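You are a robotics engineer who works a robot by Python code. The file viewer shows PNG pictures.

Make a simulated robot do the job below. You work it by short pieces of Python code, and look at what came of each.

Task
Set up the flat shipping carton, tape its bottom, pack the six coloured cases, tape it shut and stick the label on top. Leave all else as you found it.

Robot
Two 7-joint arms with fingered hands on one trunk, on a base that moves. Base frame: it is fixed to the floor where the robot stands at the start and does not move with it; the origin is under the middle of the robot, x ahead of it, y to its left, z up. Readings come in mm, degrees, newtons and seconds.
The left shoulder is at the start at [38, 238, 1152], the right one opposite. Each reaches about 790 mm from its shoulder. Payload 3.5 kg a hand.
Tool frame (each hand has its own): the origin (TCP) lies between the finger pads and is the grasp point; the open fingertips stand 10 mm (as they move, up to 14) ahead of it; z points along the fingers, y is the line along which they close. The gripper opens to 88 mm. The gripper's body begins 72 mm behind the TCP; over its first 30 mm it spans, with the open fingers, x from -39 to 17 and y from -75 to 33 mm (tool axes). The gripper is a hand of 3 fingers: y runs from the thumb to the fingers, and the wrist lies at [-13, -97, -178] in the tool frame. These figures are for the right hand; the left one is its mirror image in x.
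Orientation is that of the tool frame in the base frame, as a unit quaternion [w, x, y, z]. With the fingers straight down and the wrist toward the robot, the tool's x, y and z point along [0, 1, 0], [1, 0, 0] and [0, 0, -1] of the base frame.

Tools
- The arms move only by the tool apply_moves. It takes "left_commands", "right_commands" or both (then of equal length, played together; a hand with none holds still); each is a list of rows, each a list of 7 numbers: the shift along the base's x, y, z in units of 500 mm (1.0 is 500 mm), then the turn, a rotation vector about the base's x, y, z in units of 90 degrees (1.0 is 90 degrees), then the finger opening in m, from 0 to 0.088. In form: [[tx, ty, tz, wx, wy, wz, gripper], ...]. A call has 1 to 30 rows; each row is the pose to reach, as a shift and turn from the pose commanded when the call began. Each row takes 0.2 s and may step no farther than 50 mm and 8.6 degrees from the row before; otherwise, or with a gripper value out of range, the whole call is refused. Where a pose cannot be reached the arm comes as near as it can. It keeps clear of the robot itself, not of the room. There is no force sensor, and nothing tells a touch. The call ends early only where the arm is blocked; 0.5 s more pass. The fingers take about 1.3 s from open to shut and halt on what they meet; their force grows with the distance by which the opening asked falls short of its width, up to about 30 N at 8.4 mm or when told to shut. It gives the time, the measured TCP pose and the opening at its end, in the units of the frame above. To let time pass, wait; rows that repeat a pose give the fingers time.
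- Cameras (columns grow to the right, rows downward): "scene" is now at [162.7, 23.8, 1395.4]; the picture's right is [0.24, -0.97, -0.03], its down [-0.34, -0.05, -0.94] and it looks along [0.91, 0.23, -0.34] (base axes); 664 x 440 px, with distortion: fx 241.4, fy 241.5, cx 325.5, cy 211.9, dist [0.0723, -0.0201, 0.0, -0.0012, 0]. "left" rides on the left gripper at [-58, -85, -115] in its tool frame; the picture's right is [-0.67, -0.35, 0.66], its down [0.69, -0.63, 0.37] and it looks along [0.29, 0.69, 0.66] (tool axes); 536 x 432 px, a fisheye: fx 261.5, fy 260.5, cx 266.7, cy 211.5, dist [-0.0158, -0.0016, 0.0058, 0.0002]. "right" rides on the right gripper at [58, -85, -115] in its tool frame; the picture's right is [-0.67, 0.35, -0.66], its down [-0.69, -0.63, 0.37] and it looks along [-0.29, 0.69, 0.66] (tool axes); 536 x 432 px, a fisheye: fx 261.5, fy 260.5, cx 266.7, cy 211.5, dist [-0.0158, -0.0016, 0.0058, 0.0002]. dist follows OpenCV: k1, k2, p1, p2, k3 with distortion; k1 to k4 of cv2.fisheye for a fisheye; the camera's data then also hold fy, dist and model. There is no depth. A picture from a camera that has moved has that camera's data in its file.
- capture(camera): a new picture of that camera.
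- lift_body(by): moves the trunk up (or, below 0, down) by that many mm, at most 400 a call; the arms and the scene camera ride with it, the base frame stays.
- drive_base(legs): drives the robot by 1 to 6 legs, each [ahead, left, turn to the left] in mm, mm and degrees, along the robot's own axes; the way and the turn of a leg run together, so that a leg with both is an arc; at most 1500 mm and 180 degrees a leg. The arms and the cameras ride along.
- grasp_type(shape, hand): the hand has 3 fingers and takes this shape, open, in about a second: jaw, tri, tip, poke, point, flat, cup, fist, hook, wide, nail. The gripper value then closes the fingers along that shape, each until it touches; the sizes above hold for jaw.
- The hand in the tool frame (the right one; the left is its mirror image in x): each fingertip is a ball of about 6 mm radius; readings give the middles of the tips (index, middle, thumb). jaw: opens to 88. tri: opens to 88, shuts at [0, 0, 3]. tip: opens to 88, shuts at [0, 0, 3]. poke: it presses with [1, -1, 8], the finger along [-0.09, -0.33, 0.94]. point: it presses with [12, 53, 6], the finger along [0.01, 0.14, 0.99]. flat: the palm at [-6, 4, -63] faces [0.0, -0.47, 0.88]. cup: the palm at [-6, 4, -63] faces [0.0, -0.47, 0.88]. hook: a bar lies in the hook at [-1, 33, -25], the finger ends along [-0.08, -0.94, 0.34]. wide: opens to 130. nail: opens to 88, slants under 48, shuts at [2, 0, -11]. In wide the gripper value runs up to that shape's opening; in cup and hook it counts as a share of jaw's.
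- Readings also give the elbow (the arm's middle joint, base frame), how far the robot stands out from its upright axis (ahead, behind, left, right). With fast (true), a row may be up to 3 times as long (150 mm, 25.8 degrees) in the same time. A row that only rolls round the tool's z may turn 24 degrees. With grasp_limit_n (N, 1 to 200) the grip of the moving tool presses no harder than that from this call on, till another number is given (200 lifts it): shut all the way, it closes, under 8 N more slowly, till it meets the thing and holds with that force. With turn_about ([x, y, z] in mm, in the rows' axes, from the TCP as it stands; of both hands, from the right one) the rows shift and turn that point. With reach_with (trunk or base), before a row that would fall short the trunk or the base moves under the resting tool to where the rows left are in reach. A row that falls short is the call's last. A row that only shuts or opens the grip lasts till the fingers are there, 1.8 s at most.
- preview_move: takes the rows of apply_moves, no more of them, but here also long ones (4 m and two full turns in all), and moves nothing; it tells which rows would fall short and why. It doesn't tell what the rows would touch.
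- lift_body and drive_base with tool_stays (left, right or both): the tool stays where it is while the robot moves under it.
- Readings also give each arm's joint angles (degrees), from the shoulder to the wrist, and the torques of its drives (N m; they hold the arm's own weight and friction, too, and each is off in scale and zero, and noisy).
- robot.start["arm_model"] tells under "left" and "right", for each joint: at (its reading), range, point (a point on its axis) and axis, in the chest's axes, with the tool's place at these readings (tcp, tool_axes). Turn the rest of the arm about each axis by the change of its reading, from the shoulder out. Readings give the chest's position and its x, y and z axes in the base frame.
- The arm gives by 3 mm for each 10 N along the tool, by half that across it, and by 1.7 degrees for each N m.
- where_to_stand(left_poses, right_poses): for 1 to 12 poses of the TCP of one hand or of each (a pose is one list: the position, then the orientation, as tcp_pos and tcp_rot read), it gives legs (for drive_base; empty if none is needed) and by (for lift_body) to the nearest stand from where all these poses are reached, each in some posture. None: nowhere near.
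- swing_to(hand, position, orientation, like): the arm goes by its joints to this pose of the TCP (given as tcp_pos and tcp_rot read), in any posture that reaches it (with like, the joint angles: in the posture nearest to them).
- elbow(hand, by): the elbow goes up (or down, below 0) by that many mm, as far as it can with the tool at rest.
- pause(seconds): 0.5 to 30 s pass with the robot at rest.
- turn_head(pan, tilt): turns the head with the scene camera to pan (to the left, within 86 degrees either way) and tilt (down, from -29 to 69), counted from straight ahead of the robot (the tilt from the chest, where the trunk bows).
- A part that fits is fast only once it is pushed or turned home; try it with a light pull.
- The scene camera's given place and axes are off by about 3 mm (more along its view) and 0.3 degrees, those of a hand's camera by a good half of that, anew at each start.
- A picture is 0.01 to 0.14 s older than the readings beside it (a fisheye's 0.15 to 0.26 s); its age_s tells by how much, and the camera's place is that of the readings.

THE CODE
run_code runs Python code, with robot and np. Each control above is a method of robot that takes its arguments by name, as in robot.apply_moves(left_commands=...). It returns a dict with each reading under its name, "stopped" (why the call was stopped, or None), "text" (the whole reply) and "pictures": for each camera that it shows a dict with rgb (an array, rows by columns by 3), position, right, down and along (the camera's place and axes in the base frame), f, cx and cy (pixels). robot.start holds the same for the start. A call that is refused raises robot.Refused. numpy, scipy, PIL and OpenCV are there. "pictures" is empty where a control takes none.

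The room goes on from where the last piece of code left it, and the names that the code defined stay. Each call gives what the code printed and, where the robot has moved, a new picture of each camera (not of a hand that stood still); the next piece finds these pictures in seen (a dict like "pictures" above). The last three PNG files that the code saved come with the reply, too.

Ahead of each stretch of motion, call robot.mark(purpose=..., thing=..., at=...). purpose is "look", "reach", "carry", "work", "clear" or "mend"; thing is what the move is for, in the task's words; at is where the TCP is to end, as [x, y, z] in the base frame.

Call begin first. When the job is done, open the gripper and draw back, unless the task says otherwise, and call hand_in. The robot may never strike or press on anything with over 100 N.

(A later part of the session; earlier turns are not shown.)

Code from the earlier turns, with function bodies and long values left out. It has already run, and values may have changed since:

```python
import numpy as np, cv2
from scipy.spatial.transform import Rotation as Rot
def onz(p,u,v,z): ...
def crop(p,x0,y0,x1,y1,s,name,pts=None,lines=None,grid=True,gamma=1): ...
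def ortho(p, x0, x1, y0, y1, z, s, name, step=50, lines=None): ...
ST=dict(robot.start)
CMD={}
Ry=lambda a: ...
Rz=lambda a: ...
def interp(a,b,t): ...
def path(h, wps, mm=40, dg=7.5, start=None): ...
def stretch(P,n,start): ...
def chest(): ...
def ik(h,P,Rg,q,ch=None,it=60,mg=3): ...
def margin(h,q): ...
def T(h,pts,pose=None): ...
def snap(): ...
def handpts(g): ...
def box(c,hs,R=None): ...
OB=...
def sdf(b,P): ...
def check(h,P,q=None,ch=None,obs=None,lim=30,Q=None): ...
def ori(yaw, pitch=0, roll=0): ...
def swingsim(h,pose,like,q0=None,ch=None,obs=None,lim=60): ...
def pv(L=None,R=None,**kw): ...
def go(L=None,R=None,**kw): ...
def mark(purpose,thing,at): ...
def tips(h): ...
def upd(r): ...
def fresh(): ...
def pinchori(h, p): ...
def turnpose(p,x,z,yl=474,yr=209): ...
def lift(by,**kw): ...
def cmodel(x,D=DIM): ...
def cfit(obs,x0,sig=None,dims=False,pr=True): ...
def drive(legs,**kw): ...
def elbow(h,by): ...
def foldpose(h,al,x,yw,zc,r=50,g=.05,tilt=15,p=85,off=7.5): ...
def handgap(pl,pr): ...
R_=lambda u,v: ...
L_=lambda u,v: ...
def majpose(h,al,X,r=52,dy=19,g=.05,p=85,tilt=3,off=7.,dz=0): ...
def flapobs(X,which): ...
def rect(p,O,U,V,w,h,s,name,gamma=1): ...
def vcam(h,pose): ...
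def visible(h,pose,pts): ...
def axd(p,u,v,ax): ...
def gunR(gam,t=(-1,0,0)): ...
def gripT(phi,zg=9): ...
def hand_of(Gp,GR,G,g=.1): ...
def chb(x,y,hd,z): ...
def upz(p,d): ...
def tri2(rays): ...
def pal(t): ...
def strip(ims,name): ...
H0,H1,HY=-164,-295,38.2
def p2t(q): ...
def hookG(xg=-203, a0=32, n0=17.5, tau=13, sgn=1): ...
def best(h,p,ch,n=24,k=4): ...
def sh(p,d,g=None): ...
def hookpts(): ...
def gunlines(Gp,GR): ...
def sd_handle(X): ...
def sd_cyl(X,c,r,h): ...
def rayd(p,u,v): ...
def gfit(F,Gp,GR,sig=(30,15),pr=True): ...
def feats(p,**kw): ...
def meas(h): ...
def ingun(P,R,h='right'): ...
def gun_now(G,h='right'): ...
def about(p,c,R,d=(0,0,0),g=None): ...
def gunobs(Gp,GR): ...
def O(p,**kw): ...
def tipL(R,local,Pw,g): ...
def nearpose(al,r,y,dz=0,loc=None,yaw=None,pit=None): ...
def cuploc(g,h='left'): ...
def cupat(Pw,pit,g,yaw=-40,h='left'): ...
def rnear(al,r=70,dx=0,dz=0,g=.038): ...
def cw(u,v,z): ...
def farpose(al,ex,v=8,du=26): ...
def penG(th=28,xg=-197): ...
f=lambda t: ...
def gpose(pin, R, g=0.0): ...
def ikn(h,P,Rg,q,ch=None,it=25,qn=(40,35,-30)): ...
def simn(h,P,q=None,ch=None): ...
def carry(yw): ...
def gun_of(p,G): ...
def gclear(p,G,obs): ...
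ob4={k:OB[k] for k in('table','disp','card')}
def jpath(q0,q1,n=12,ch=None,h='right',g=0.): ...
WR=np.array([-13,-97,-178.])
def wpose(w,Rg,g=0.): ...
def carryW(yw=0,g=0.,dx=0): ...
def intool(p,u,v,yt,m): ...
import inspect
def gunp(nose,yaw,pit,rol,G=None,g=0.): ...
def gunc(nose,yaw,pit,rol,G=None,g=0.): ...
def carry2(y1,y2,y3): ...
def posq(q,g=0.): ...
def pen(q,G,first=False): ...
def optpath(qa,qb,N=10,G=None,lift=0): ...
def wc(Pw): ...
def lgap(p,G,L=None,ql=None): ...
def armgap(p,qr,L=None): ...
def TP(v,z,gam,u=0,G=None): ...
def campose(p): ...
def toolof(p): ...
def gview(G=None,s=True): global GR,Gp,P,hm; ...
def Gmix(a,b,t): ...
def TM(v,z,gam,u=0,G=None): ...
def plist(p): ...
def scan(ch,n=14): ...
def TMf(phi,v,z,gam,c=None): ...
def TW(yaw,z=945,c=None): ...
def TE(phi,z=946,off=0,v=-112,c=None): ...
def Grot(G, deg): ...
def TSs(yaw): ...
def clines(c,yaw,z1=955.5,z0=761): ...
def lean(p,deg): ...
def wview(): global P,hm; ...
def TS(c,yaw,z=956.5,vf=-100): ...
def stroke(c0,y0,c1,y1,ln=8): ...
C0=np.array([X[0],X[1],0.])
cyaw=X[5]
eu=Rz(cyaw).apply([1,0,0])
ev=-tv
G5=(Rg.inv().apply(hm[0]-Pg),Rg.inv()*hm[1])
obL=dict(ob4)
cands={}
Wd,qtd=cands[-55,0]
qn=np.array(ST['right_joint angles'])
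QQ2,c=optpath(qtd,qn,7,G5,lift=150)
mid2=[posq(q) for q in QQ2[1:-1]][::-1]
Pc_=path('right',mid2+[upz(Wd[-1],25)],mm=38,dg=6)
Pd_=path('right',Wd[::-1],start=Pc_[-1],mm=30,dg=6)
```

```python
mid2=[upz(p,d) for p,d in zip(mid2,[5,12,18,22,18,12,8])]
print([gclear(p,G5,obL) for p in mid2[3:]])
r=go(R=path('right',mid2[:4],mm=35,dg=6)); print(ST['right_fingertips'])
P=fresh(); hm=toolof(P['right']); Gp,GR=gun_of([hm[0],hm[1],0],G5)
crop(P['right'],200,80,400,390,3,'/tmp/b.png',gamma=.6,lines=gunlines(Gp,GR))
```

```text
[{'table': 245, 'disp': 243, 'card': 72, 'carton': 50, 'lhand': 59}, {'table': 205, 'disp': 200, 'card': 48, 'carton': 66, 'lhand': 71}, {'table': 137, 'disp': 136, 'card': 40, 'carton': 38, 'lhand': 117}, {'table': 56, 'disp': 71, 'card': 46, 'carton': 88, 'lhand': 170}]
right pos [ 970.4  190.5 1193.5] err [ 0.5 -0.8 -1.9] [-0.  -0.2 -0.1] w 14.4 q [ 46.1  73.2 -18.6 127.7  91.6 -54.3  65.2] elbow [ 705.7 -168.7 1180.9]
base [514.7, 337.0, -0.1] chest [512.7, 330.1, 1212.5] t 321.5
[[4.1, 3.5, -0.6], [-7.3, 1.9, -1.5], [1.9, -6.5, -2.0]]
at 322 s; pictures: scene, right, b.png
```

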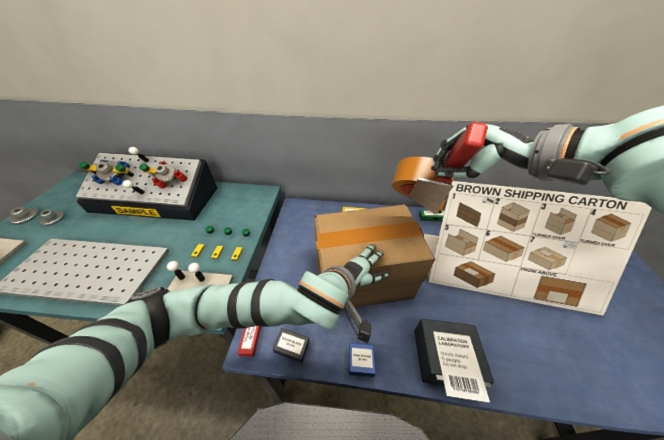

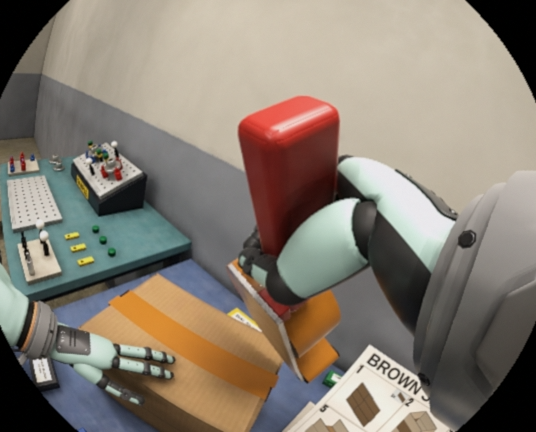

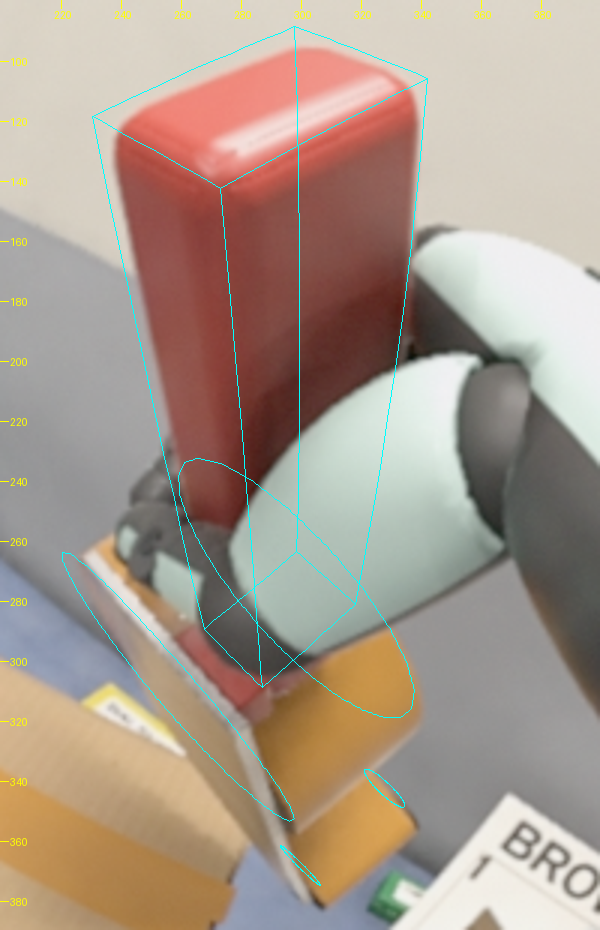

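```python
Pc_=path('right',mid2[4:]+[upz(Wd[-1],25)],mm=35,dg=6); Pd_=path('right',[upz(Wd[-1],5)+[10]]+[upz(w,2) for w in Wd[::-1][1:-1]],start=Pc_[-1],mm=30,dg=6)
Pl=path('left',[upz(CMD['left'],14)+[8],sh(CMD['left'],[-25,70,50])+[20]]); Pl+=[Pl[-1]]*(len(Pc_+Pd_)-len(Pl))
r=go(L=Pl,R=Pc_+Pd_); print(ST['right_fingertips'])
P=fresh(); hm=toolof(P['right']); Gp,GR=gun_of([hm[0],hm[1],0],G5)
crop(P['right'],200,80,400,390,3,'/tmp/b.png',gamma=.6,lines=gunlines(Gp,GR))
crop(P['scene'],480,280,664,440,6,'/tmp/a.png',gamma=.7,lines=gunlines(Gp,GR))
```

```text
left pos [893.  359.8 968.5] err [-0.5  0.  -1.3] [0.  0.1 0.1] w 41.7 q [  42.5   37.7  -56.3  137.4   43.6 -101.2   88.7] elbow [ 757.5  708.1 1031.7]
right pos [720.9 -38.6 813.5] err [-1.3 -0.3  1.4] [-0.1  0.4 -0. ] w 11.4 q [-44.2  37.   -1.4  96.6 -18.6  61.4   6.7] elbow [ 347.5  -69.2 1044.5]
base [514.7, 337.0, -0.1] chest [510.8, 329.0, 1212.0] t 327.7
[[3.7, 2.8, 0.3], [-9.3, 0.9, -1.2], [-1.0, -3.9, -2.9]]
at 328 s; pictures: scene, right, left, b.png, a.png
```

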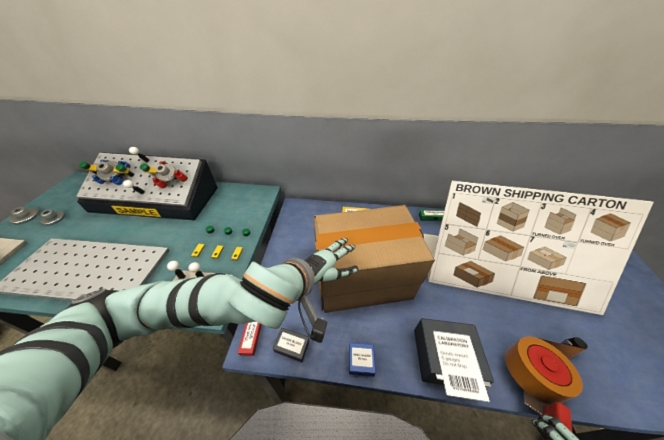

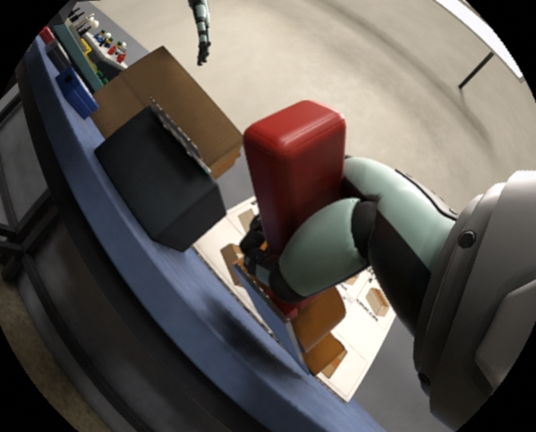

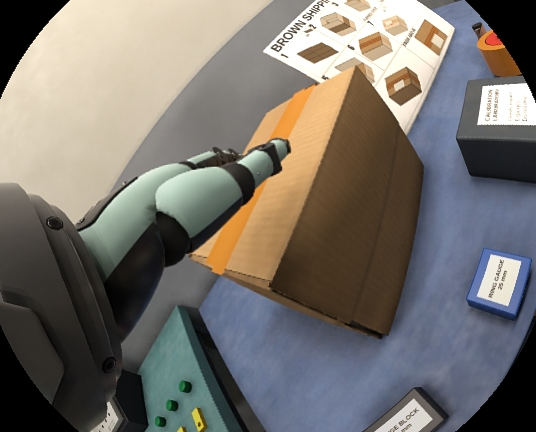

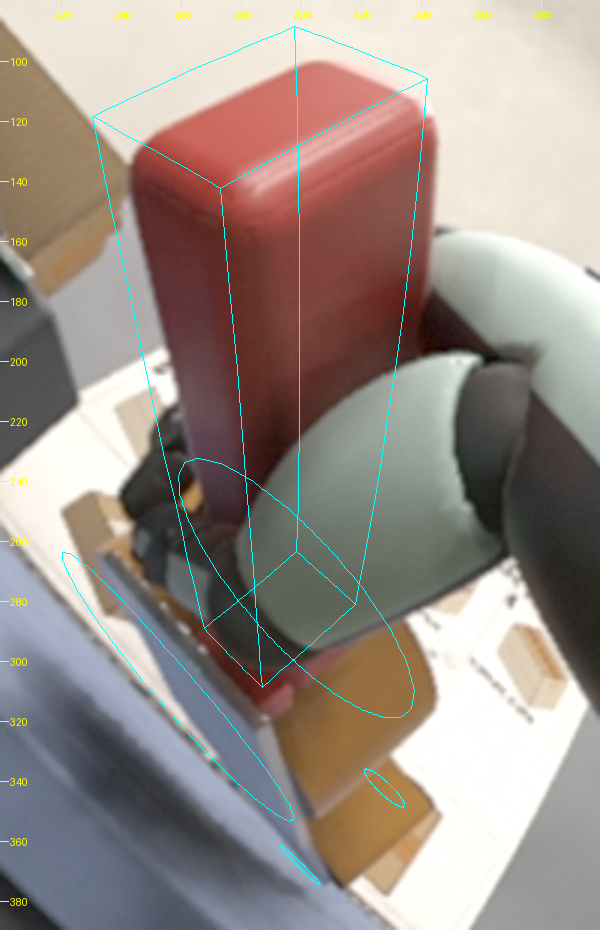

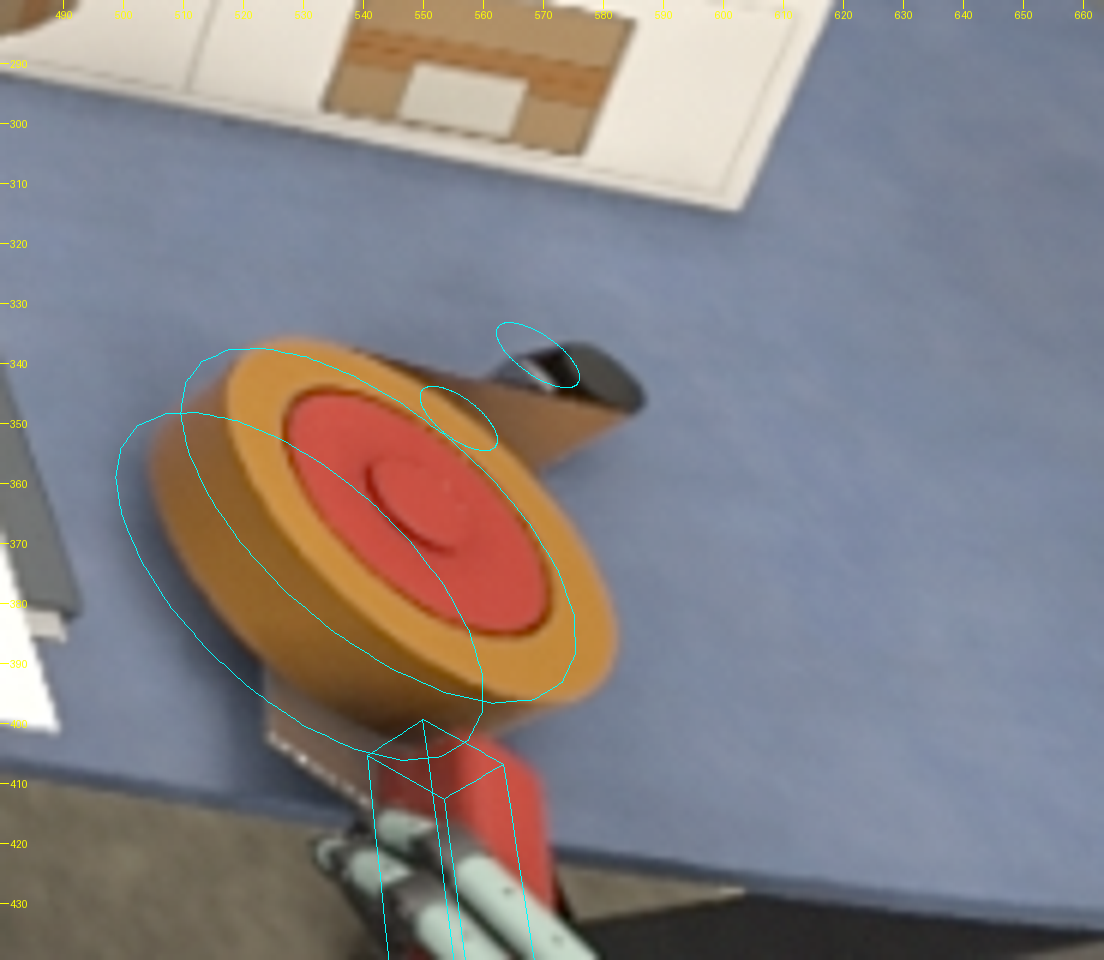

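```python
F=feats(P['right'],handle=[(243.5,140),(252,185),(264,235),(345,128),(343,160),(339,198),(275,113),(305,100),(330,109)],roll=[(345,312),(330,328),(306,351)],roller=[(346.5,352),(330,364),(315,375)])
F+=feats(P['scene'],at_roller=[(578,342.7)],at_roll=[(549.5,365)],rim=[(517.3,348),(528,335.5),(550,345),(574,368),(582.5,385),(568,396.5),(545,386),(527,367)],rim_m=[(504.3,356),(512,376),(528,392),(548,403)],handle=[(570,412),(572,428)])
Pg,Rg=gfit(F,Gp,GR)
G6=(Rg.inv().apply(hm[0]-Pg),Rg.inv()*hm[1]); print(G6[0],np.degrees((G6[1]*G5[1].inv()).as_rotvec()))
print('tips in gun',Rg.inv().apply(hm[0]+hm[1].apply(ST['right_fingertips'])-Pg).round(1))
e=Rg.as_euler('ZYX',degrees=True); pf=hand_of([Pg[0]+4,Pg[1]+4,790],Rz(-22),G6,0.)
print(pf[0],(Rz(-22).apply([-115,48,0])+[Pg[0]+4,Pg[1]+4,790]).round(),T('right',np.array([[0,-78,-13.],[0,-44,-40],[0,-57,-60],[58,-85,-115],[0,-7,0]]),pf).round())
```

```text
roller [ 876.3 -190.   795.7] euler zyx [-28.7   9.    5.6]
[('rhandle', 0.7), ('rhandle', 1.3), ('rhandle', 1.3), ('rhandle', 0.8), ('rhandle', 0.9), ('rhandle', 0.7), ('rhandle', -0.6), ('rhandle', -0.2), ('rhandle', 0.1), ('rroll', -0.6), ('rroll', -4.6), ('rroll', -1.1), ('rroller', 4.2), ('rroller', 0.2), ('rroller', -0.2), ('s@roller', 4.1), ('s@roll', 1.0), ('srim', 2.2), ('srim', 1.0), ('srim', -2.4), ('srim', -1.4), ('srim', 0.6), ('srim', -1.5), ('srim', 0.1), ('srim', -0.1), ('srim-', 0.2), ('srim-', -0.1), ('srim-', -2.6), ('srim-', -2.3), ('shandle', 2.1), ('shandle', 2.2)]
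[-209.2   55.8  -21.7] [-6.2  1.3  1.9]
tips in gun [[-211.3   59.8  -20.7]
 [-202.9   50.1  -17.6]
 [-210.9   51.3  -23. ]]
[707.3 -56.  768.3] [792. -98. 790.] [[668. -97. 713.]
 [659. -88. 755.]
 [638. -99. 755.]
 [556. -79. 745.]
 [705. -59. 763.]]
at 328 s; pictures: none, as the robot has not moved
```

```python
r=go(R=path('right',[interp(CMD['right'],pf,.6)+[10],upz(pf,-.5)+[6]],dg=4),quiet=True)
po=[CMD['right'][0],CMD['right'][1],.125]
mark('clear','tape gun',po[0]+Rz(-22).apply([-30,-95,0]))
r=go(R=[po]); print(ST['right_fingertips'])
P=fresh(); hm=toolof(P['right']); Gp,GR=np.array([Pg[0]+4,Pg[1]+4,790]),Rz(-22)
crop(P['scene'],480,280,664,440,5,'/tmp/a.png',gamma=.7,lines=gunlines(Gp,GR))
print(GR.inv().apply(tips('right')-Gp).round())
```

```text
right pos [707.5 -56.3 768.3] err [ 0.2 -0.3  0.5] [ 0.1  0.2 -0.1] w 123.8 q [-36.   38.1  -4.4  78.5 -30.1  80.4  -7.4] elbow [ 381.5  -81.7 1019.9]
base [514.7, 337.0, -0.1] chest [510.3, 329.5, 1212.0] t 332.0
[[5.3, 67.6, -10.6], [-9.9, 68.9, -8.7], [0.7, -69.7, -10.8]]
[[-209.   92.   36.]
 [-196.   85.   41.]
 [-228.   10.  -72.]]
at 332 s; pictures: scene, right, a.png
```

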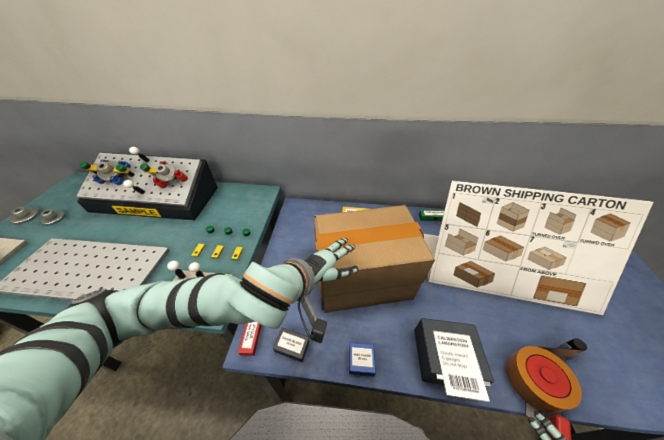

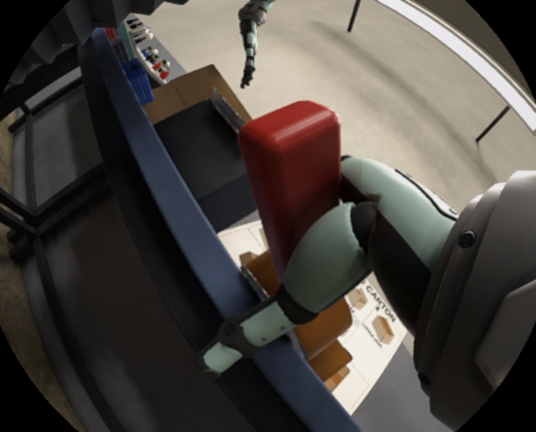

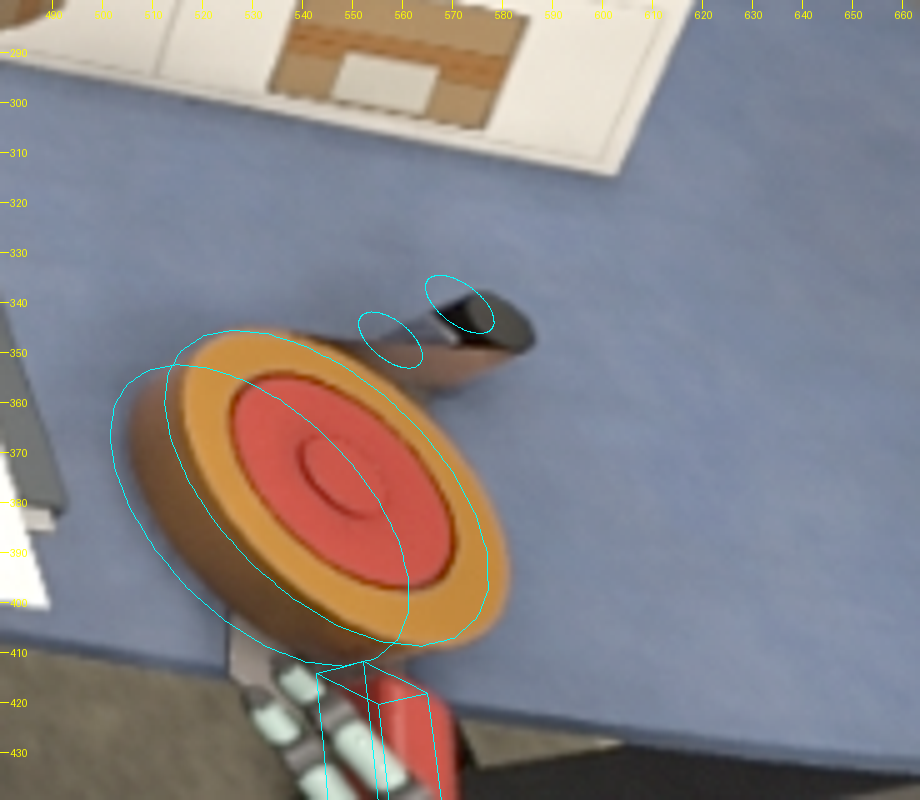

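```python
GP2=np.array([876,-197,790.]); GR2=Rz(-24)
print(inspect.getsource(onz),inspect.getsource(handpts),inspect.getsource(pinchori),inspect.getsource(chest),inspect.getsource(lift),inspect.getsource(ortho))
for k,b in OB.items(): print(k,b[0].round(),b[1].round())
for k,b in ob4.items(): print('ob4',k,b[0].round(),b[1].round())
for nm,pos,yw,pt in(('green',(1302,10,778),-35,40),('green',(1302,10,778),-20,55),('orange',(1290,-125,778),0,30),('yellow',(1270,286,780),0,35)):
    r=robot.where_to_stand(right_poses=[plist([np.array(pos,float),ori(yw,pt)])]); print(nm,yw,pt,r['text'].replace('\n',' '))
```

```text
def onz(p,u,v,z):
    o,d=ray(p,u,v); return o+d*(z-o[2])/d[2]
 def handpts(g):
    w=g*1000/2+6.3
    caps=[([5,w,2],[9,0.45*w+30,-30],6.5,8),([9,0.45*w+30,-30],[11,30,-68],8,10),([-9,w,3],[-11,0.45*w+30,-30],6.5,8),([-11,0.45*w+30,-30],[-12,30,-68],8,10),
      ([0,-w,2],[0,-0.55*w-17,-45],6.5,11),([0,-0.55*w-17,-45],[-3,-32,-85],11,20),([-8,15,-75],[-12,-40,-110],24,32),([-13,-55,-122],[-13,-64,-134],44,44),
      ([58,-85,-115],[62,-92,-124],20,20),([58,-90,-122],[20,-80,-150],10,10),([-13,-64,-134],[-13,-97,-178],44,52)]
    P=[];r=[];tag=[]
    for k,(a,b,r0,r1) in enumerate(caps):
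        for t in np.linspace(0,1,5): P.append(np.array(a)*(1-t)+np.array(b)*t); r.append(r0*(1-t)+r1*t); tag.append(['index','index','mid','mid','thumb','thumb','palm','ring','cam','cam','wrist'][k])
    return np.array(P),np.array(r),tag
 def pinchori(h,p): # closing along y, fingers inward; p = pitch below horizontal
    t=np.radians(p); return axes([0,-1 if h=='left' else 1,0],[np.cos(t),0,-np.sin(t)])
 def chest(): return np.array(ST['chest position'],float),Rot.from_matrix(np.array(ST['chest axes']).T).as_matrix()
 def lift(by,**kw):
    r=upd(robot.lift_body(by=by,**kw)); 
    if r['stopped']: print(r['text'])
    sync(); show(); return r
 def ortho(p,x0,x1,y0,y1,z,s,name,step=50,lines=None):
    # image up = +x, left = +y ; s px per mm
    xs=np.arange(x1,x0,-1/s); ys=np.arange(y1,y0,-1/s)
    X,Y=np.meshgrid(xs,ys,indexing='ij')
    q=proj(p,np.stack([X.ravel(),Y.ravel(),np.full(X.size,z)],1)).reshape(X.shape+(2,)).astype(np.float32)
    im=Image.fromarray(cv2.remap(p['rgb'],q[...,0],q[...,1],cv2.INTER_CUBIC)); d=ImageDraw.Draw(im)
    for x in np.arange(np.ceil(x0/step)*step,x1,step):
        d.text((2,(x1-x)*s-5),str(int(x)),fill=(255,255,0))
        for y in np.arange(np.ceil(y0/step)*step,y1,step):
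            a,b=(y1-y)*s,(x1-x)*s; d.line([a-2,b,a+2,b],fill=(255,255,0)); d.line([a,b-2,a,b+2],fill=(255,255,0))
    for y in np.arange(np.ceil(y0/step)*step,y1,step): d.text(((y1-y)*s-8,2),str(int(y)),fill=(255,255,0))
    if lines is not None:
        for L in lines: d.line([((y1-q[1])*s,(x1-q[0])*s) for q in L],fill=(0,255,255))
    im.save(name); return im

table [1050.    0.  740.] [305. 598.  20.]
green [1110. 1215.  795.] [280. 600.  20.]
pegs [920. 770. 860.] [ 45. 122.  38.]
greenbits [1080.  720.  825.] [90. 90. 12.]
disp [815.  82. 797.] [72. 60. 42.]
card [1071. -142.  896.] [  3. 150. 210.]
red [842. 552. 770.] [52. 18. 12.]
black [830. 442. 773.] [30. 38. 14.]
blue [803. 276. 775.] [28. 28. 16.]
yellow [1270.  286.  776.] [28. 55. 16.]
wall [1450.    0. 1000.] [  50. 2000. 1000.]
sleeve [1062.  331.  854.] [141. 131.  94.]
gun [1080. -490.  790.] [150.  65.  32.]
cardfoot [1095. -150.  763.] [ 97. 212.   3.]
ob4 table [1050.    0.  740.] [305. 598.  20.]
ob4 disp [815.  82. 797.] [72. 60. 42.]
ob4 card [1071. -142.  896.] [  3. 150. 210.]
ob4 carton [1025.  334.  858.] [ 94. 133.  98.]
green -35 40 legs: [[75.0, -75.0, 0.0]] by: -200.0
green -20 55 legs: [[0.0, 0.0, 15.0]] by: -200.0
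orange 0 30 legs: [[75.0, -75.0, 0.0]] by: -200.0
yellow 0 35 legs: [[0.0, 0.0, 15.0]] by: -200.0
at 332 s; pictures: scene
```

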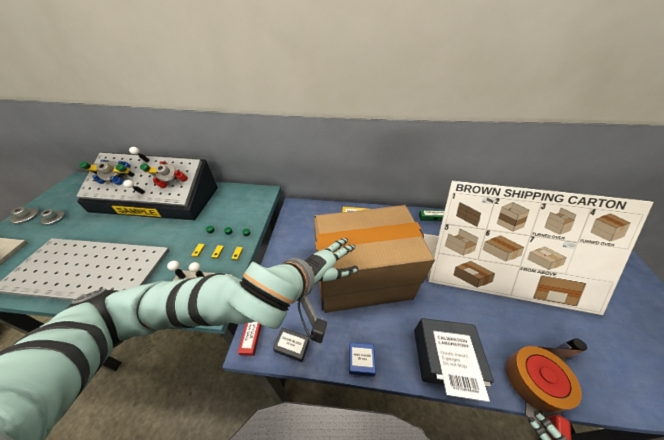

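```python
w1=sh(CMD['right'],GR2.apply([-15,-70,6])); w2=sh(w1,GR2.apply([-25,-50,25])); w3=[w2[0]+[10,0,150],w2[1],.1]
Pr=path('right',[w1+[25],w2+[30],w3+[40]])
obG=dict(table=OB['table'],handle=box(GP2+GR2.apply([-229.5,HY,0]),(66,11,15),GR2))
check('right',Pr,obs=obG,lim=40,Q=simn('right',Pr)[0])
r=go(R=Pr)
mark('look','orange case',CMD['right'][0])
r=upd(robot.turn_head(pan=-55,tilt=30))
P=fresh(); crop(P['scene'],0,0,664,440,2,'/tmp/a.png',gamma=.7)
```

```text
clear: {'handle': (10, 'palm', 0)}
right pos [ 632.6 -149.5  948.6] err [ 0.7 -0.2 -0.2] [ 0.1  0.1 -0.1] w 102.2 q [-66.5  50.   21.   96.8 -22.5  89.9   0.9] elbow [ 312.8 -109.4 1168.8]
base [514.7, 337.0, -0.1] chest [509.6, 330.0, 1211.4] t 334.6
at 337 s; pictures: scene, right, a.png
```

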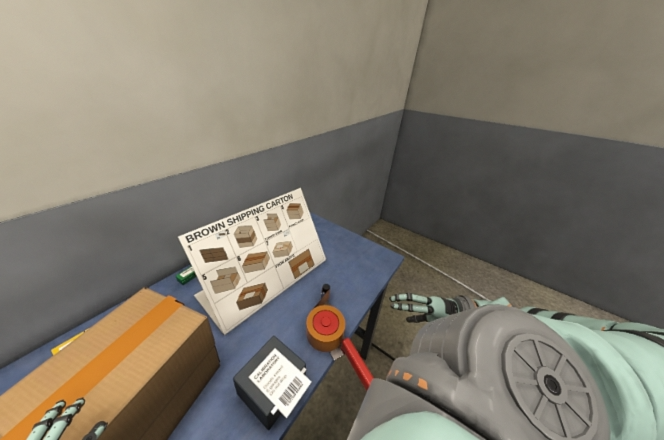

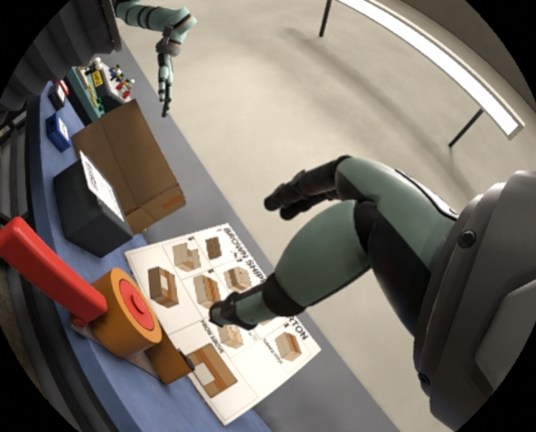

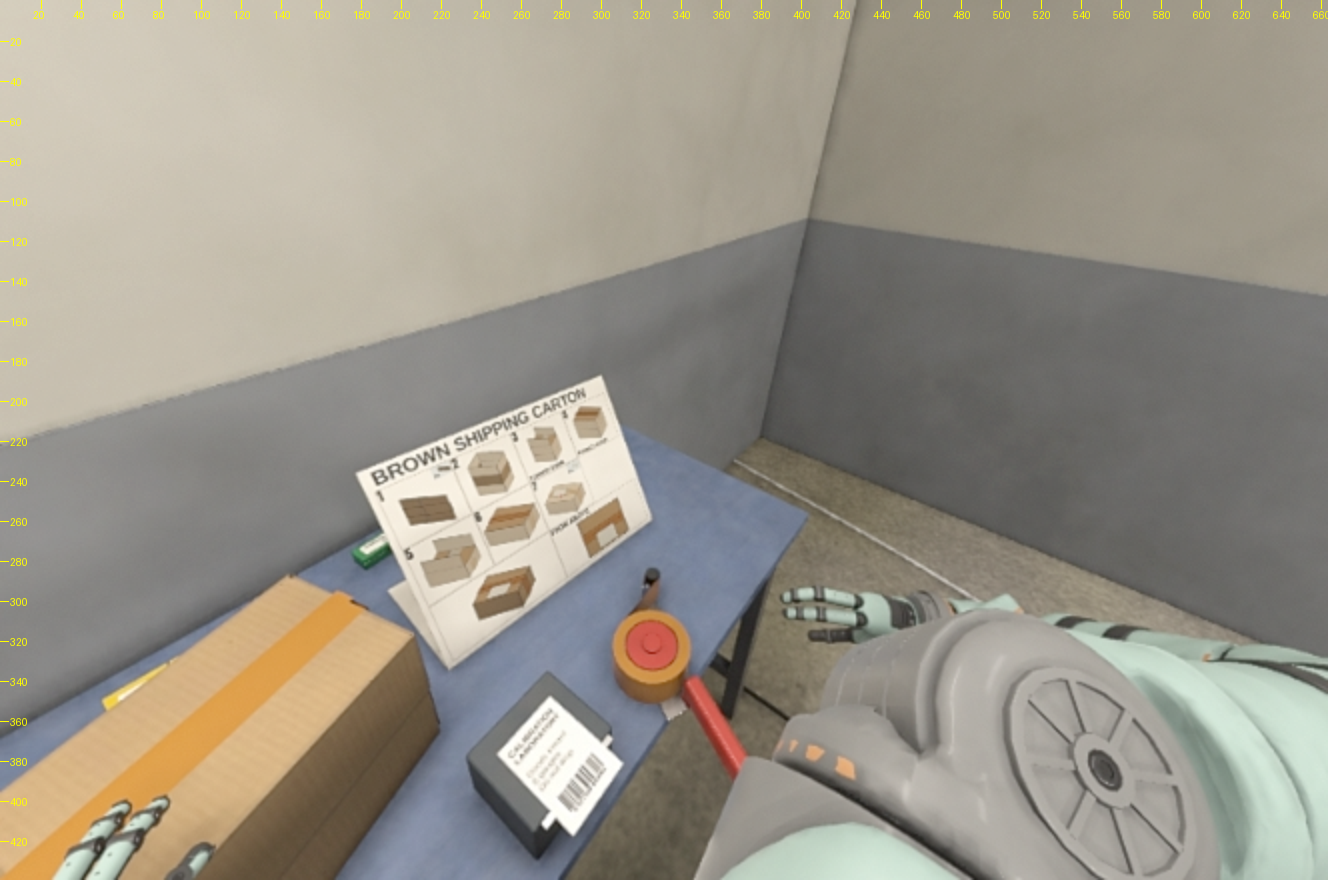

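```python
p=P['scene']; PR=p
for nm,uv,z in(('corner',(380.5,218.5),0),('wall',(500,270),0),('wall2',(625,319),0),('backwall',(366,230),0),('line',(430,265),0),('tableFR',(403,258),760.5),('tableR',(313,215),760.5),('leg',(363,358),0),('roller',(325.5,287),815),('knob',(325.5,321),820)): print(nm,onz(p,*uv,z).round())
print(ST['chest axes'],ST['stands out'],ST.get('trunk travel left (down, up)'))
```

```text
corner [ 1293. -1916.     0.]
wall [  192. -1850.     0.]
wall2 [ -532. -1863.     0.]
backwall [ 1320. -1624.     0.]
line [  669. -1530.     0.]
tableFR [ 730. -553.  760.]
tableR [1208. -567.  760.]
leg [ 776. -515.   -0.]
roller [ 871. -194.  815.]
knob [802. -96. 820.]
[[0.997, -0.0002, -0.0768], [0.0003, 1.0, 0.0011], [0.0768, -0.0011, 0.997]] [458.0, 281.0, 446.0, 640.0] [-286.0, 168.0]
at 337 s; pictures: none, as the robot has not moved
```

```python
def wallpose(h,c,yaw,th,vd,phi=20,mid=(12,-36),g=.062):
    # hand on an end wall; carton centre c, turned by th about its v axis since this grip was taken
    sg=1 if h=='left' else -1; b=cupat(np.zeros(3),13,g,0,h)
    t=np.radians(phi); d=np.array([np.cos(t),0,-np.sin(t)]); n=np.array([0,sg,0.]); R=Rot.from_matrix(np.stack([d,np.cross(n,d),n],1))
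    Rw=Rz(yaw)*Ry(th); return [np.array(c,float)+Rw.apply(R.apply(b[0])+[mid[0],sg*vd,mid[1]]),Rw*R*b[1],g]
c_a=np.array([C0[0],C0[1],903.3]); c_b=np.array([1022,335,853.5]); c_c=np.array([1002,400,813.])
def sm(t): return t*t*(3-2*t)
def step1(h,vd=133.7):
    out=[wallpose(h,c_a+[0,0,dz],cyaw,0,vd) for dz in(6,16)]
    for th in np.linspace(0,90,16)[1:]:
        t=sm(th/90); z=761+92*np.sin(np.radians(th))+142.3*np.cos(np.radians(th))+16; c=c_a+(c_b-c_a)*t
        out.append(wallpose(h,[c[0],c[1],z],cyaw*(1-t),th,vd))
    return out+[wallpose(h,c_b+[0,0,dz],0,90,vd) for dz in(8,2,0)]
def step2(h,vd=133.7,cb=None,yb=0):
    cb=c_b if cb is None else cb; kw=dict(mid=(2,-34))
    out=[wallpose(h,cb+[0,0,dz],yb,0,vd,**kw) for dz in(6,16)]
    for th in np.linspace(0,90,16)[1:]:
        t=sm(th/90); z=761+92*np.cos(np.radians(th))+52*np.sin(np.radians(th))+16; c=cb+(c_c-cb)*t
        out.append(wallpose(h,[c[0],c[1],z],yb*(1-t),th,vd,**kw))
    return out+[wallpose(h,c_c+[0,0,dz],0,90,vd,**kw) for dz in(8,2,0)]
OB['gun']=box(GP2+GR2.apply([-141,45,0]),(155,68,32),GR2); OB.pop('sleeve',None)
for h in('left','right'):
    p0=wallpose(h,c_a,cyaw,0,160); print(h,'start wrist',T(h,np.array([WR]),p0).round()); best(h,p0,None,n=30,k=4)
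```

```text
left start wrist [[773. 483. 938.]]
     [ -5.  13. -28. 115.   4. -31. 122.] m 29 elb [524. 623. 913.]
     [ 11.  34. -49. 116. 136.  43. -25.] m 28 elb [608. 718. 953.]
     [  78.   36. -128.  116.  119.   98.   27.] m 19 elb [ 845.  660. 1153.]
     [-13.  -9. -14. 114.  35. -37.  74.] m 14 elb [489. 517. 917.]
right start wrist [[915. -43. 938.]]
     [ 13.  25.   1.  85. 111. -67.  47.] m 48 elb [628. -33. 943.]
     [  58.   65.  -97.   86. -119.  -39.  -47.] m 45 elb [ 744. -141. 1147.]
     [  64.   64. -107.   86.   48.   43.  107.] m 40 elb [ 759. -133. 1162.]
     [ 44.  65. -75.  86.  18.  31. 132.] m 40 elb [ 713. -150. 1112.]
at 337 s; pictures: none, as the robot has not moved
```

```python
def between(h): return [wallpose(h,c_b,0,90,152)]+[wallpose(h,c_b+[0,0,3*np.sin(np.radians(t*2))],0,90-t,153,mid=(12,-36)) for t in np.linspace(0,90,13)[1:-1]]+[wallpose(h,c_b,0,0,152,mid=(2,-34)),wallpose(h,c_b,0,0,133.7,mid=(2,-34))]
obF={k:OB[k] for k in('table','green','pegs','disp','card','red','black','blue','yellow','gun','cardfoot')}
for h,qs in(('left',[[-5,13,-28,115,4,-31,122],[11,34,-49,116,136,43,-25]]),('right',[[13,25,1,85,111,-67,47],[13,25,1,85,-10,67,160]])):
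    for q in qs:
        Pp=[wallpose(h,c_a,cyaw,0,160),wallpose(h,c_a,cyaw,0,133.7)]+step1(h)+between(h)+step2(h)
        Q,E=simn(h,Pp,q); print(h,E.max().round(3),'margin',round(min(margin(h,x) for x in Q)),'maxstep',np.abs(np.diff(Q,axis=0)).max().round()); print(Q[[0,10,21,35,45,-1]].round())
        check(h,Pp,Q=Q,obs=obF,lim=45)
```

```text
left 0.0 margin 6 maxstep 15.0
[[  -5.   11.  -27.  115.    6.  -31.  119.]
 [  18.    3.   -5.  121.   70. -115.  151.]
 [  53.   38.  -43.   67.  133. -103.  155.]
 [   6.   36.  -34.  101.   61.  -10.   76.]
 [  20.   44.  -21.  110.   92.  -78.  138.]
 [  48.   45.  -46.   67.  137. -101.  146.]]
  clear: {'green': (22, 'fore', 34), 'pegs': (9, 'fore', 33)}
left 0.118 margin 2 maxstep 38.0
[[  13.   35.  -51.  116.  134.   44.  -22.]
 [ 110.   53. -133.  122.  161.   26.   74.]
 [  60.   43.  -60.   67.  141.  -91.  147.]
 [   7.   38.  -36.  101.   52.   -7.   86.]
 [  21.   46.  -23.  110.   92.  -75.  138.]
 [  48.   45.  -47.   67.  137. -100.  145.]]
  clear: {'green': (22, 'fore', 34), 'pegs': (9, 'fore', 33)}
right 0.0 margin 9 maxstep 14.0
[[ 13.  26.   0.  85. 112. -66.  46.]
 [ 34.  53. -29. 105. 103. -71. 128.]
 [ 56.  39. -51.  67. 135. -97. 153.]
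 [  6.  34. -34. 101.  52. -10.  84.]
 [ 22.  25. -20. 110.  80. -91. 148.]
 [ 51.  29. -45.  68. 123. -96. 158.]]
  clear: {'disp': (-12, 'ring', 34), 'card': (35, 'mid', 0), 'gun': (41, 'fore', 35)}
right 1.3 margin 2 maxstep 47.0
[[  26.   57.  -45.   86.  -32.   30.  170.]
 [ 113.   56. -145.  105.   51.   24.  170.]
 [ 117.   24. -145.   87.   42.   72.  170.]
 [  41.   54.  -86.  102.  103.   38.   41.]
 [  98.   52. -127.  112.  157.   10.   79.]
 [  60.   35.  -63.   68.  133.  -81.  150.]]
  clear: {'disp': (-12, 'ring', 34), 'card': (35, 'mid', 0)}
at 337 s; pictures: none, as the robot has not moved
```

```python
c_b=np.array([1040,338,853.5]); K2=dict(mid=(6,-34),phi=30)
def step2(h,vd=133.7,cb=None,yb=0):
    cb=c_b if cb is None else cb
    out=[wallpose(h,cb+[0,0,dz],yb,0,vd,**K2) for dz in(6,16)]
    for th in np.linspace(0,90,16)[1:]:
        t=sm(th/90); z=761+92*np.cos(np.radians(th))+52*np.sin(np.radians(th))+16; c=cb+(c_c-cb)*t
        out.append(wallpose(h,[c[0],c[1],z],yb*(1-t),th,vd,**K2))
    return out+[wallpose(h,c_c+[0,0,dz],0,90,vd,**K2) for dz in(8,2,0)]
for h,q in(('left',[6,36,-34,101,61,-30,76]),('right',[6,34,-34,101,52,-30,84])):
    Pp=[wallpose(h,c_b,0,0,152,**K2)]+step2(h); Q,E=simn(h,Pp,q); print(h,E.max().round(3),round(min(margin(h,x) for x in Q)),Q[0].round(),Q[-1].round()); check(h,Pp,Q=Q,obs=obF,lim=45)
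obF2=dict(obF,carton=box(cw(0,0,858),(93,132,98),Rz(cyaw)))
pR=upz(wallpose('right',c_a,cyaw,0,175),0); pR0=sh(pR,-eu*70+[0,0,50])
q1=swingsim('right',pR0,[13,25,1,85,111,-67,47],obs=obF2,lim=80)
check('right',path('right',[pR],start=pR0),q=q1,obs=obF2,lim=60)
pL=wallpose('left',c_a,cyaw,0,160)
Pl=path('left',[interp(sh(CMD['left'],[0,0,25]),sh(pL,ev*15+[0,0,110]),.7),sh(pL,ev*12+[0,0,55]),pL]); Q,E=simn('left',Pl); print(len(Pl),E.max(),Q[-1].round()); check('left',Pl,Q=Q,obs=obF2,lim=60); print(pv(L=Pl))
```

```text
left 0.0 16 [  9.  35. -26. 101.  68. -28.  87.] [  54.   37.  -46.   47.  144. -116.  150.]
  clear: {'pegs': (1, 'fore', 0)}
right 0.0 11 [ 10.  34. -28. 101.  62. -28.  92.] [  56.   22.  -42.   49.  131. -108.  159.]
  clear: {'disp': (16, 'ring', 0)}
right q1 [  2.  32.   6. 103. 115. -68.  56.] e 0.002 dev 202.0 sink 101.0 bbox [ 629. -227.  850.] [953. 101. 952.]
  clear: {'table': (72, 'thumb', 14), 'disp': (51, 'thumb', 20), 'card': (64, 'mid', 19), 'gun': (10, 'thumb', 14), 'carton': (10, 'mid', 24)}
right n 3 ik err 0.0 @ 2 margin 47 qend [ 14.  26.   2.  82. 113. -69.  46.]
  clear: {'card': (26, 'mid', 2), 'carton': (-7, 'thumb', 2)}
17 1.769954931232351e-05 [ -8.   6. -23. 114.  15. -31. 105.]
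  clear: {'carton': (-7, 'thumb', 16)}
every row is in reach
left fingertips at the last pose, as now bent (base frame): [[1002.0, 430.0, 894.0], [1003.0, 427.0, 868.0], [971.0, 423.0, 936.0]]
at 337 s; pictures: scene, right
```

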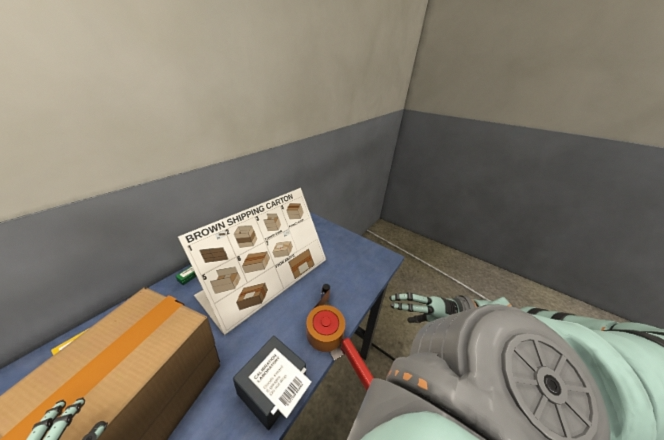

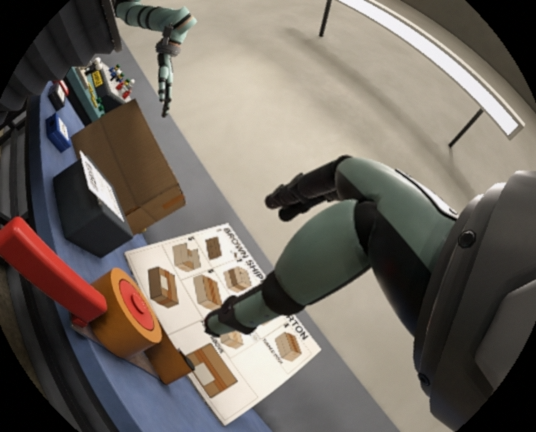

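```python
c_b=np.array([1045,328,853.5]); K2=dict(mid=(8,-33),phi=35)
qn=np.array(ST['right_joint angles']); W=[]
for t in np.linspace(0,1,7)[1:]:
    p=posq(qn+(q1-qn)*t,.062); p[0]=p[0]+[0,0,max(0,985-p[0][2]) if t<1 else 0]; W.append(p)
W[-1]=[pR0[0],pR0[1],.062]
pR=wallpose('right',c_a,cyaw,0,160)
Pr=path('right',W+[pR],mm=40,dg=7.5,start=[CMD['right'][0],CMD['right'][1],.062]); Q,E=simn('right',Pr); print(len(Pr),E.max(),Q[::4].round(),Q[-1].round()); check('right',Pr,Q=Q,obs=obF2,lim=60)
r=upd(robot.turn_head(pan=0,tilt=42))
r=upd(robot.grasp_type(shape='cup',hand='right')); CMD['right'][2]=.088
print(pv(L=Pl,R=Pr))
```

```text
27 0.00799420125524122 [[-64.  48.  24. 100. -16.  80.   9.]
 [-55.  43.  29. 109.   7.  41.  30.]
 [-45.  42.  30. 116.  25.   7.  49.]
 [-34.  47.  27. 121.  45. -22.  68.]
 [-23.  60.  14. 119.  65. -27.  83.]
 [ -6.  66.  -8. 112. 112. -24.  51.]
 [  7.  45. -11.  98. 123. -49.  43.]] [ 14.  36. -12.  85. 121. -53.  40.]
  clear: {'card': (35, 'mid', 26), 'carton': (-7, 'thumb', 26)}
every row is in reach
left fingertips at the last pose, as now bent (base frame): [[1002.0, 430.0, 894.0], [1003.0, 427.0, 868.0], [971.0, 423.0, 936.0]]
right fingertips at the last pose, as now bent (base frame): [[1089.0, 114.0, 891.0], [1090.0, 114.0, 867.0], [1050.0, 112.0, 940.0]]
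at 339 s; pictures: scene, right
```

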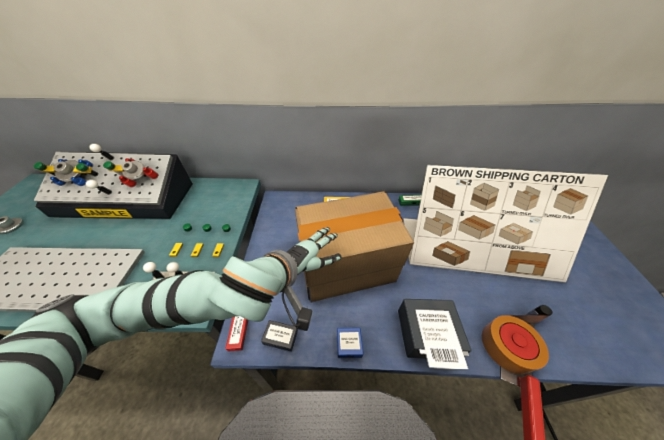

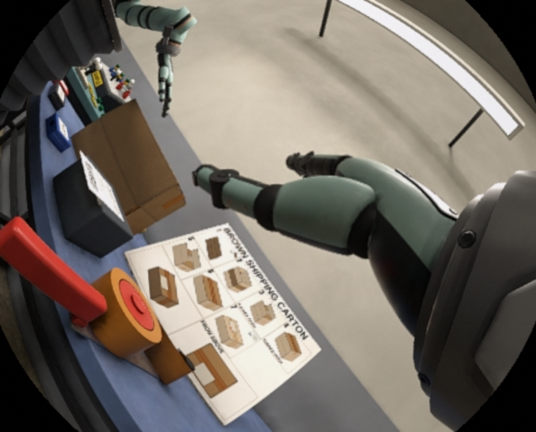

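```python
CT={'left':np.array(ST['left_fingertips'])}; CT['right']=CT['left']*[-1,1,1]
def tipclear(h,Pp,obs):
    X_=np.vstack([p[0]+p[1].apply(CT[h]) for p in Pp]); return {n:round(float(sdf(b,X_).min()-7)) for n,b in obs.items() if sdf(b,X_).min()<70}
print(CT['left'],tipclear('right',Pr,obF2),tipclear('left',Pl,obF2))
assert min(tipclear('right',Pr,obF2).values())>8 and min(tipclear('left',Pl,obF2).values())>8
mark('reach','carton',pR[0])
r=go(L=Pl,R=Pr); print(wc(tips('left')).round(1),wc(tips('right')).round(1))
P=fresh(); crop(P['scene'],260,170,450,330,6,'/tmp/a.png',gamma=.7,lines=clines(C0,cyaw))
```

```text
[[-16.   75.2 -15.9]
 [  7.4  85.3 -11.3]
 [-44.5  33.5 -28.1]] {'card': 40, 'carton': 20} {'carton': 20}
left pos [940.3 378.6 902.3] err [-2.4  1.4  0.2] [ 0.1 -0.   0.1] w 41.7 q [ -4.3  14.7 -30.  115.9  -0.3 -31.9 127.9] elbow [528.7 635.6 909.1]
right pos [1007.8  134.1  904.2] err [-0.3 -0.2  2.1] [-0.  -0.   0.2] w 47.2 q [ 14.3  38.7 -14.3  86.  123.3 -50.6  38.5] elbow [636.  -84.4 979. ]
base [514.7, 337.0, -0.1] chest [511.8, 330.3, 1210.7] t 345.5
[[  8.6 162.8 894.1]
 [ 10.9 161.  868.4]
 [-22.5 163.6 935.7]] [[  10.9 -160.7  894.8]
 [  10.9 -156.2  870.6]
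 [ -20.3 -162.2  938.2]]
at 346 s; pictures: scene, right, left, a.png
```

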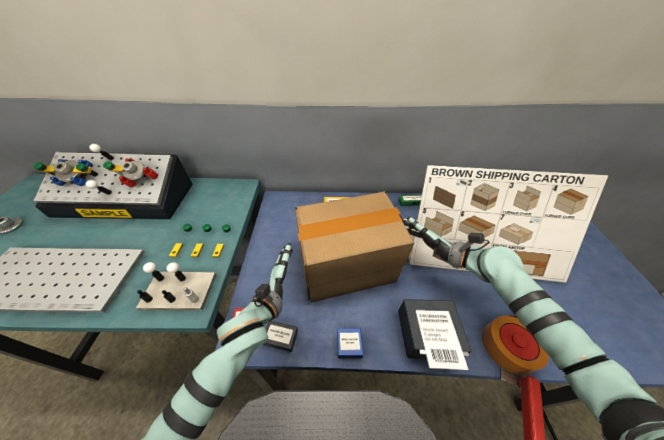

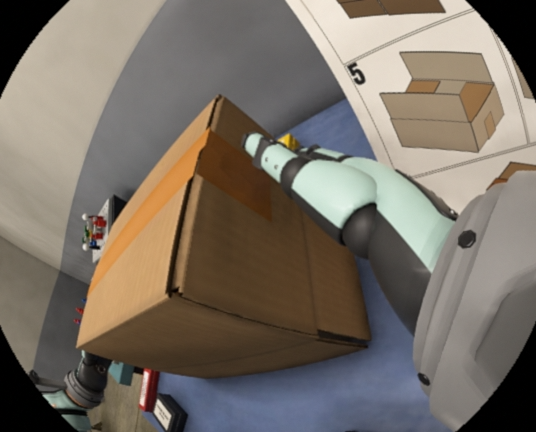

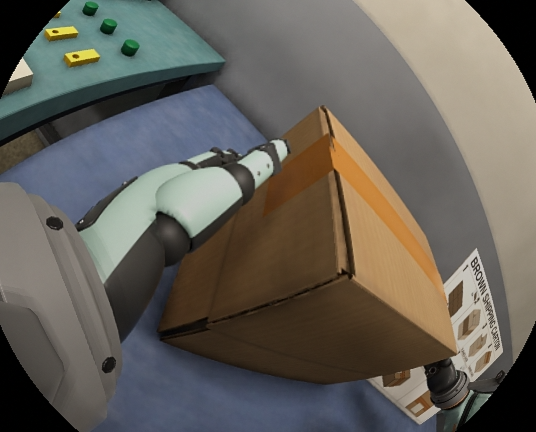

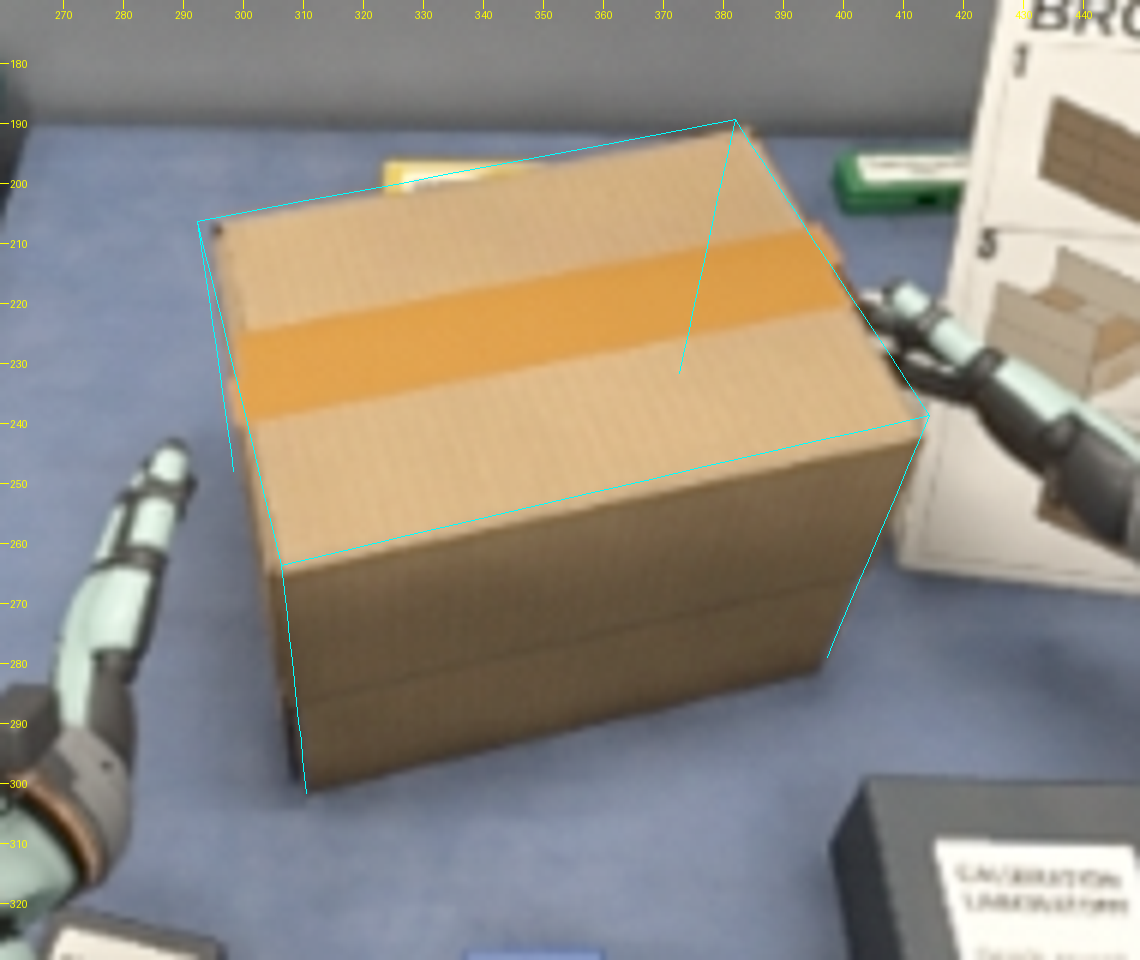

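```python
c_a=np.array([C0[0]-3,C0[1]-1,903.3]); VD=132.5
S1={h:step1(h,VD) for h in('left','right')}
A={h:path(h,[wallpose(h,c_a,cyaw,0,143)+[10],wallpose(h,c_a,cyaw,0,VD)+[4]]) for h in('left','right')}
print(pv(L=A['left']+S1['left'],R=stretch(A['right'],len(A['left']),CMD['right'])+S1['right']))
mark('carry','carton',S1['right'][-1][0])
r=go(L=A['left']+S1['left'][:2],R=stretch(A['right'],len(A['left']),CMD['right'])+S1['right'][:2]); print(wc(tips('left')).round(1),wc(tips('right')).round(1))
```

```text
every row is in reach
left fingertips at the last pose, as now bent (base frame): [[1035.0, 462.0, 842.0], [1009.0, 459.0, 841.0], [1077.0, 463.0, 874.0]]
right fingertips at the last pose, as now bent (base frame): [[1033.0, 194.0, 843.0], [1009.0, 199.0, 842.0], [1077.0, 193.0, 874.0]]
left pos [946.  352.6 917.9] err [-0.9  2.9 -0.2] [ 0.1 -0.1  0.7] w 45.4 q [ -3.7   9.  -30.9 116.5  -1.8 -36.5 126.8] elbow [530.3 605.1 908.5]
right pos [1000.2  156.4  917.2] err [ 2.2 -3.4 -0.9] [-0.   0.3 -0.7] w 40.4 q [ 12.9  40.2 -16.9  93.6 116.5 -44.   44.7] elbow [623.8 -95.6 981.9]
base [514.7, 337.0, -0.1] chest [512.2, 330.2, 1210.7] t 347.4
[[  8.5 137.4 909.3]
 [  9.4 137.5 882.3]
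 [-24.1 140.8 950.3]] [[   9.6 -140.3  906.9]
 [   9.4 -139.6  882.1]
 [ -20.9 -142.6  950.1]]
at 347 s; pictures: scene, right, left
```

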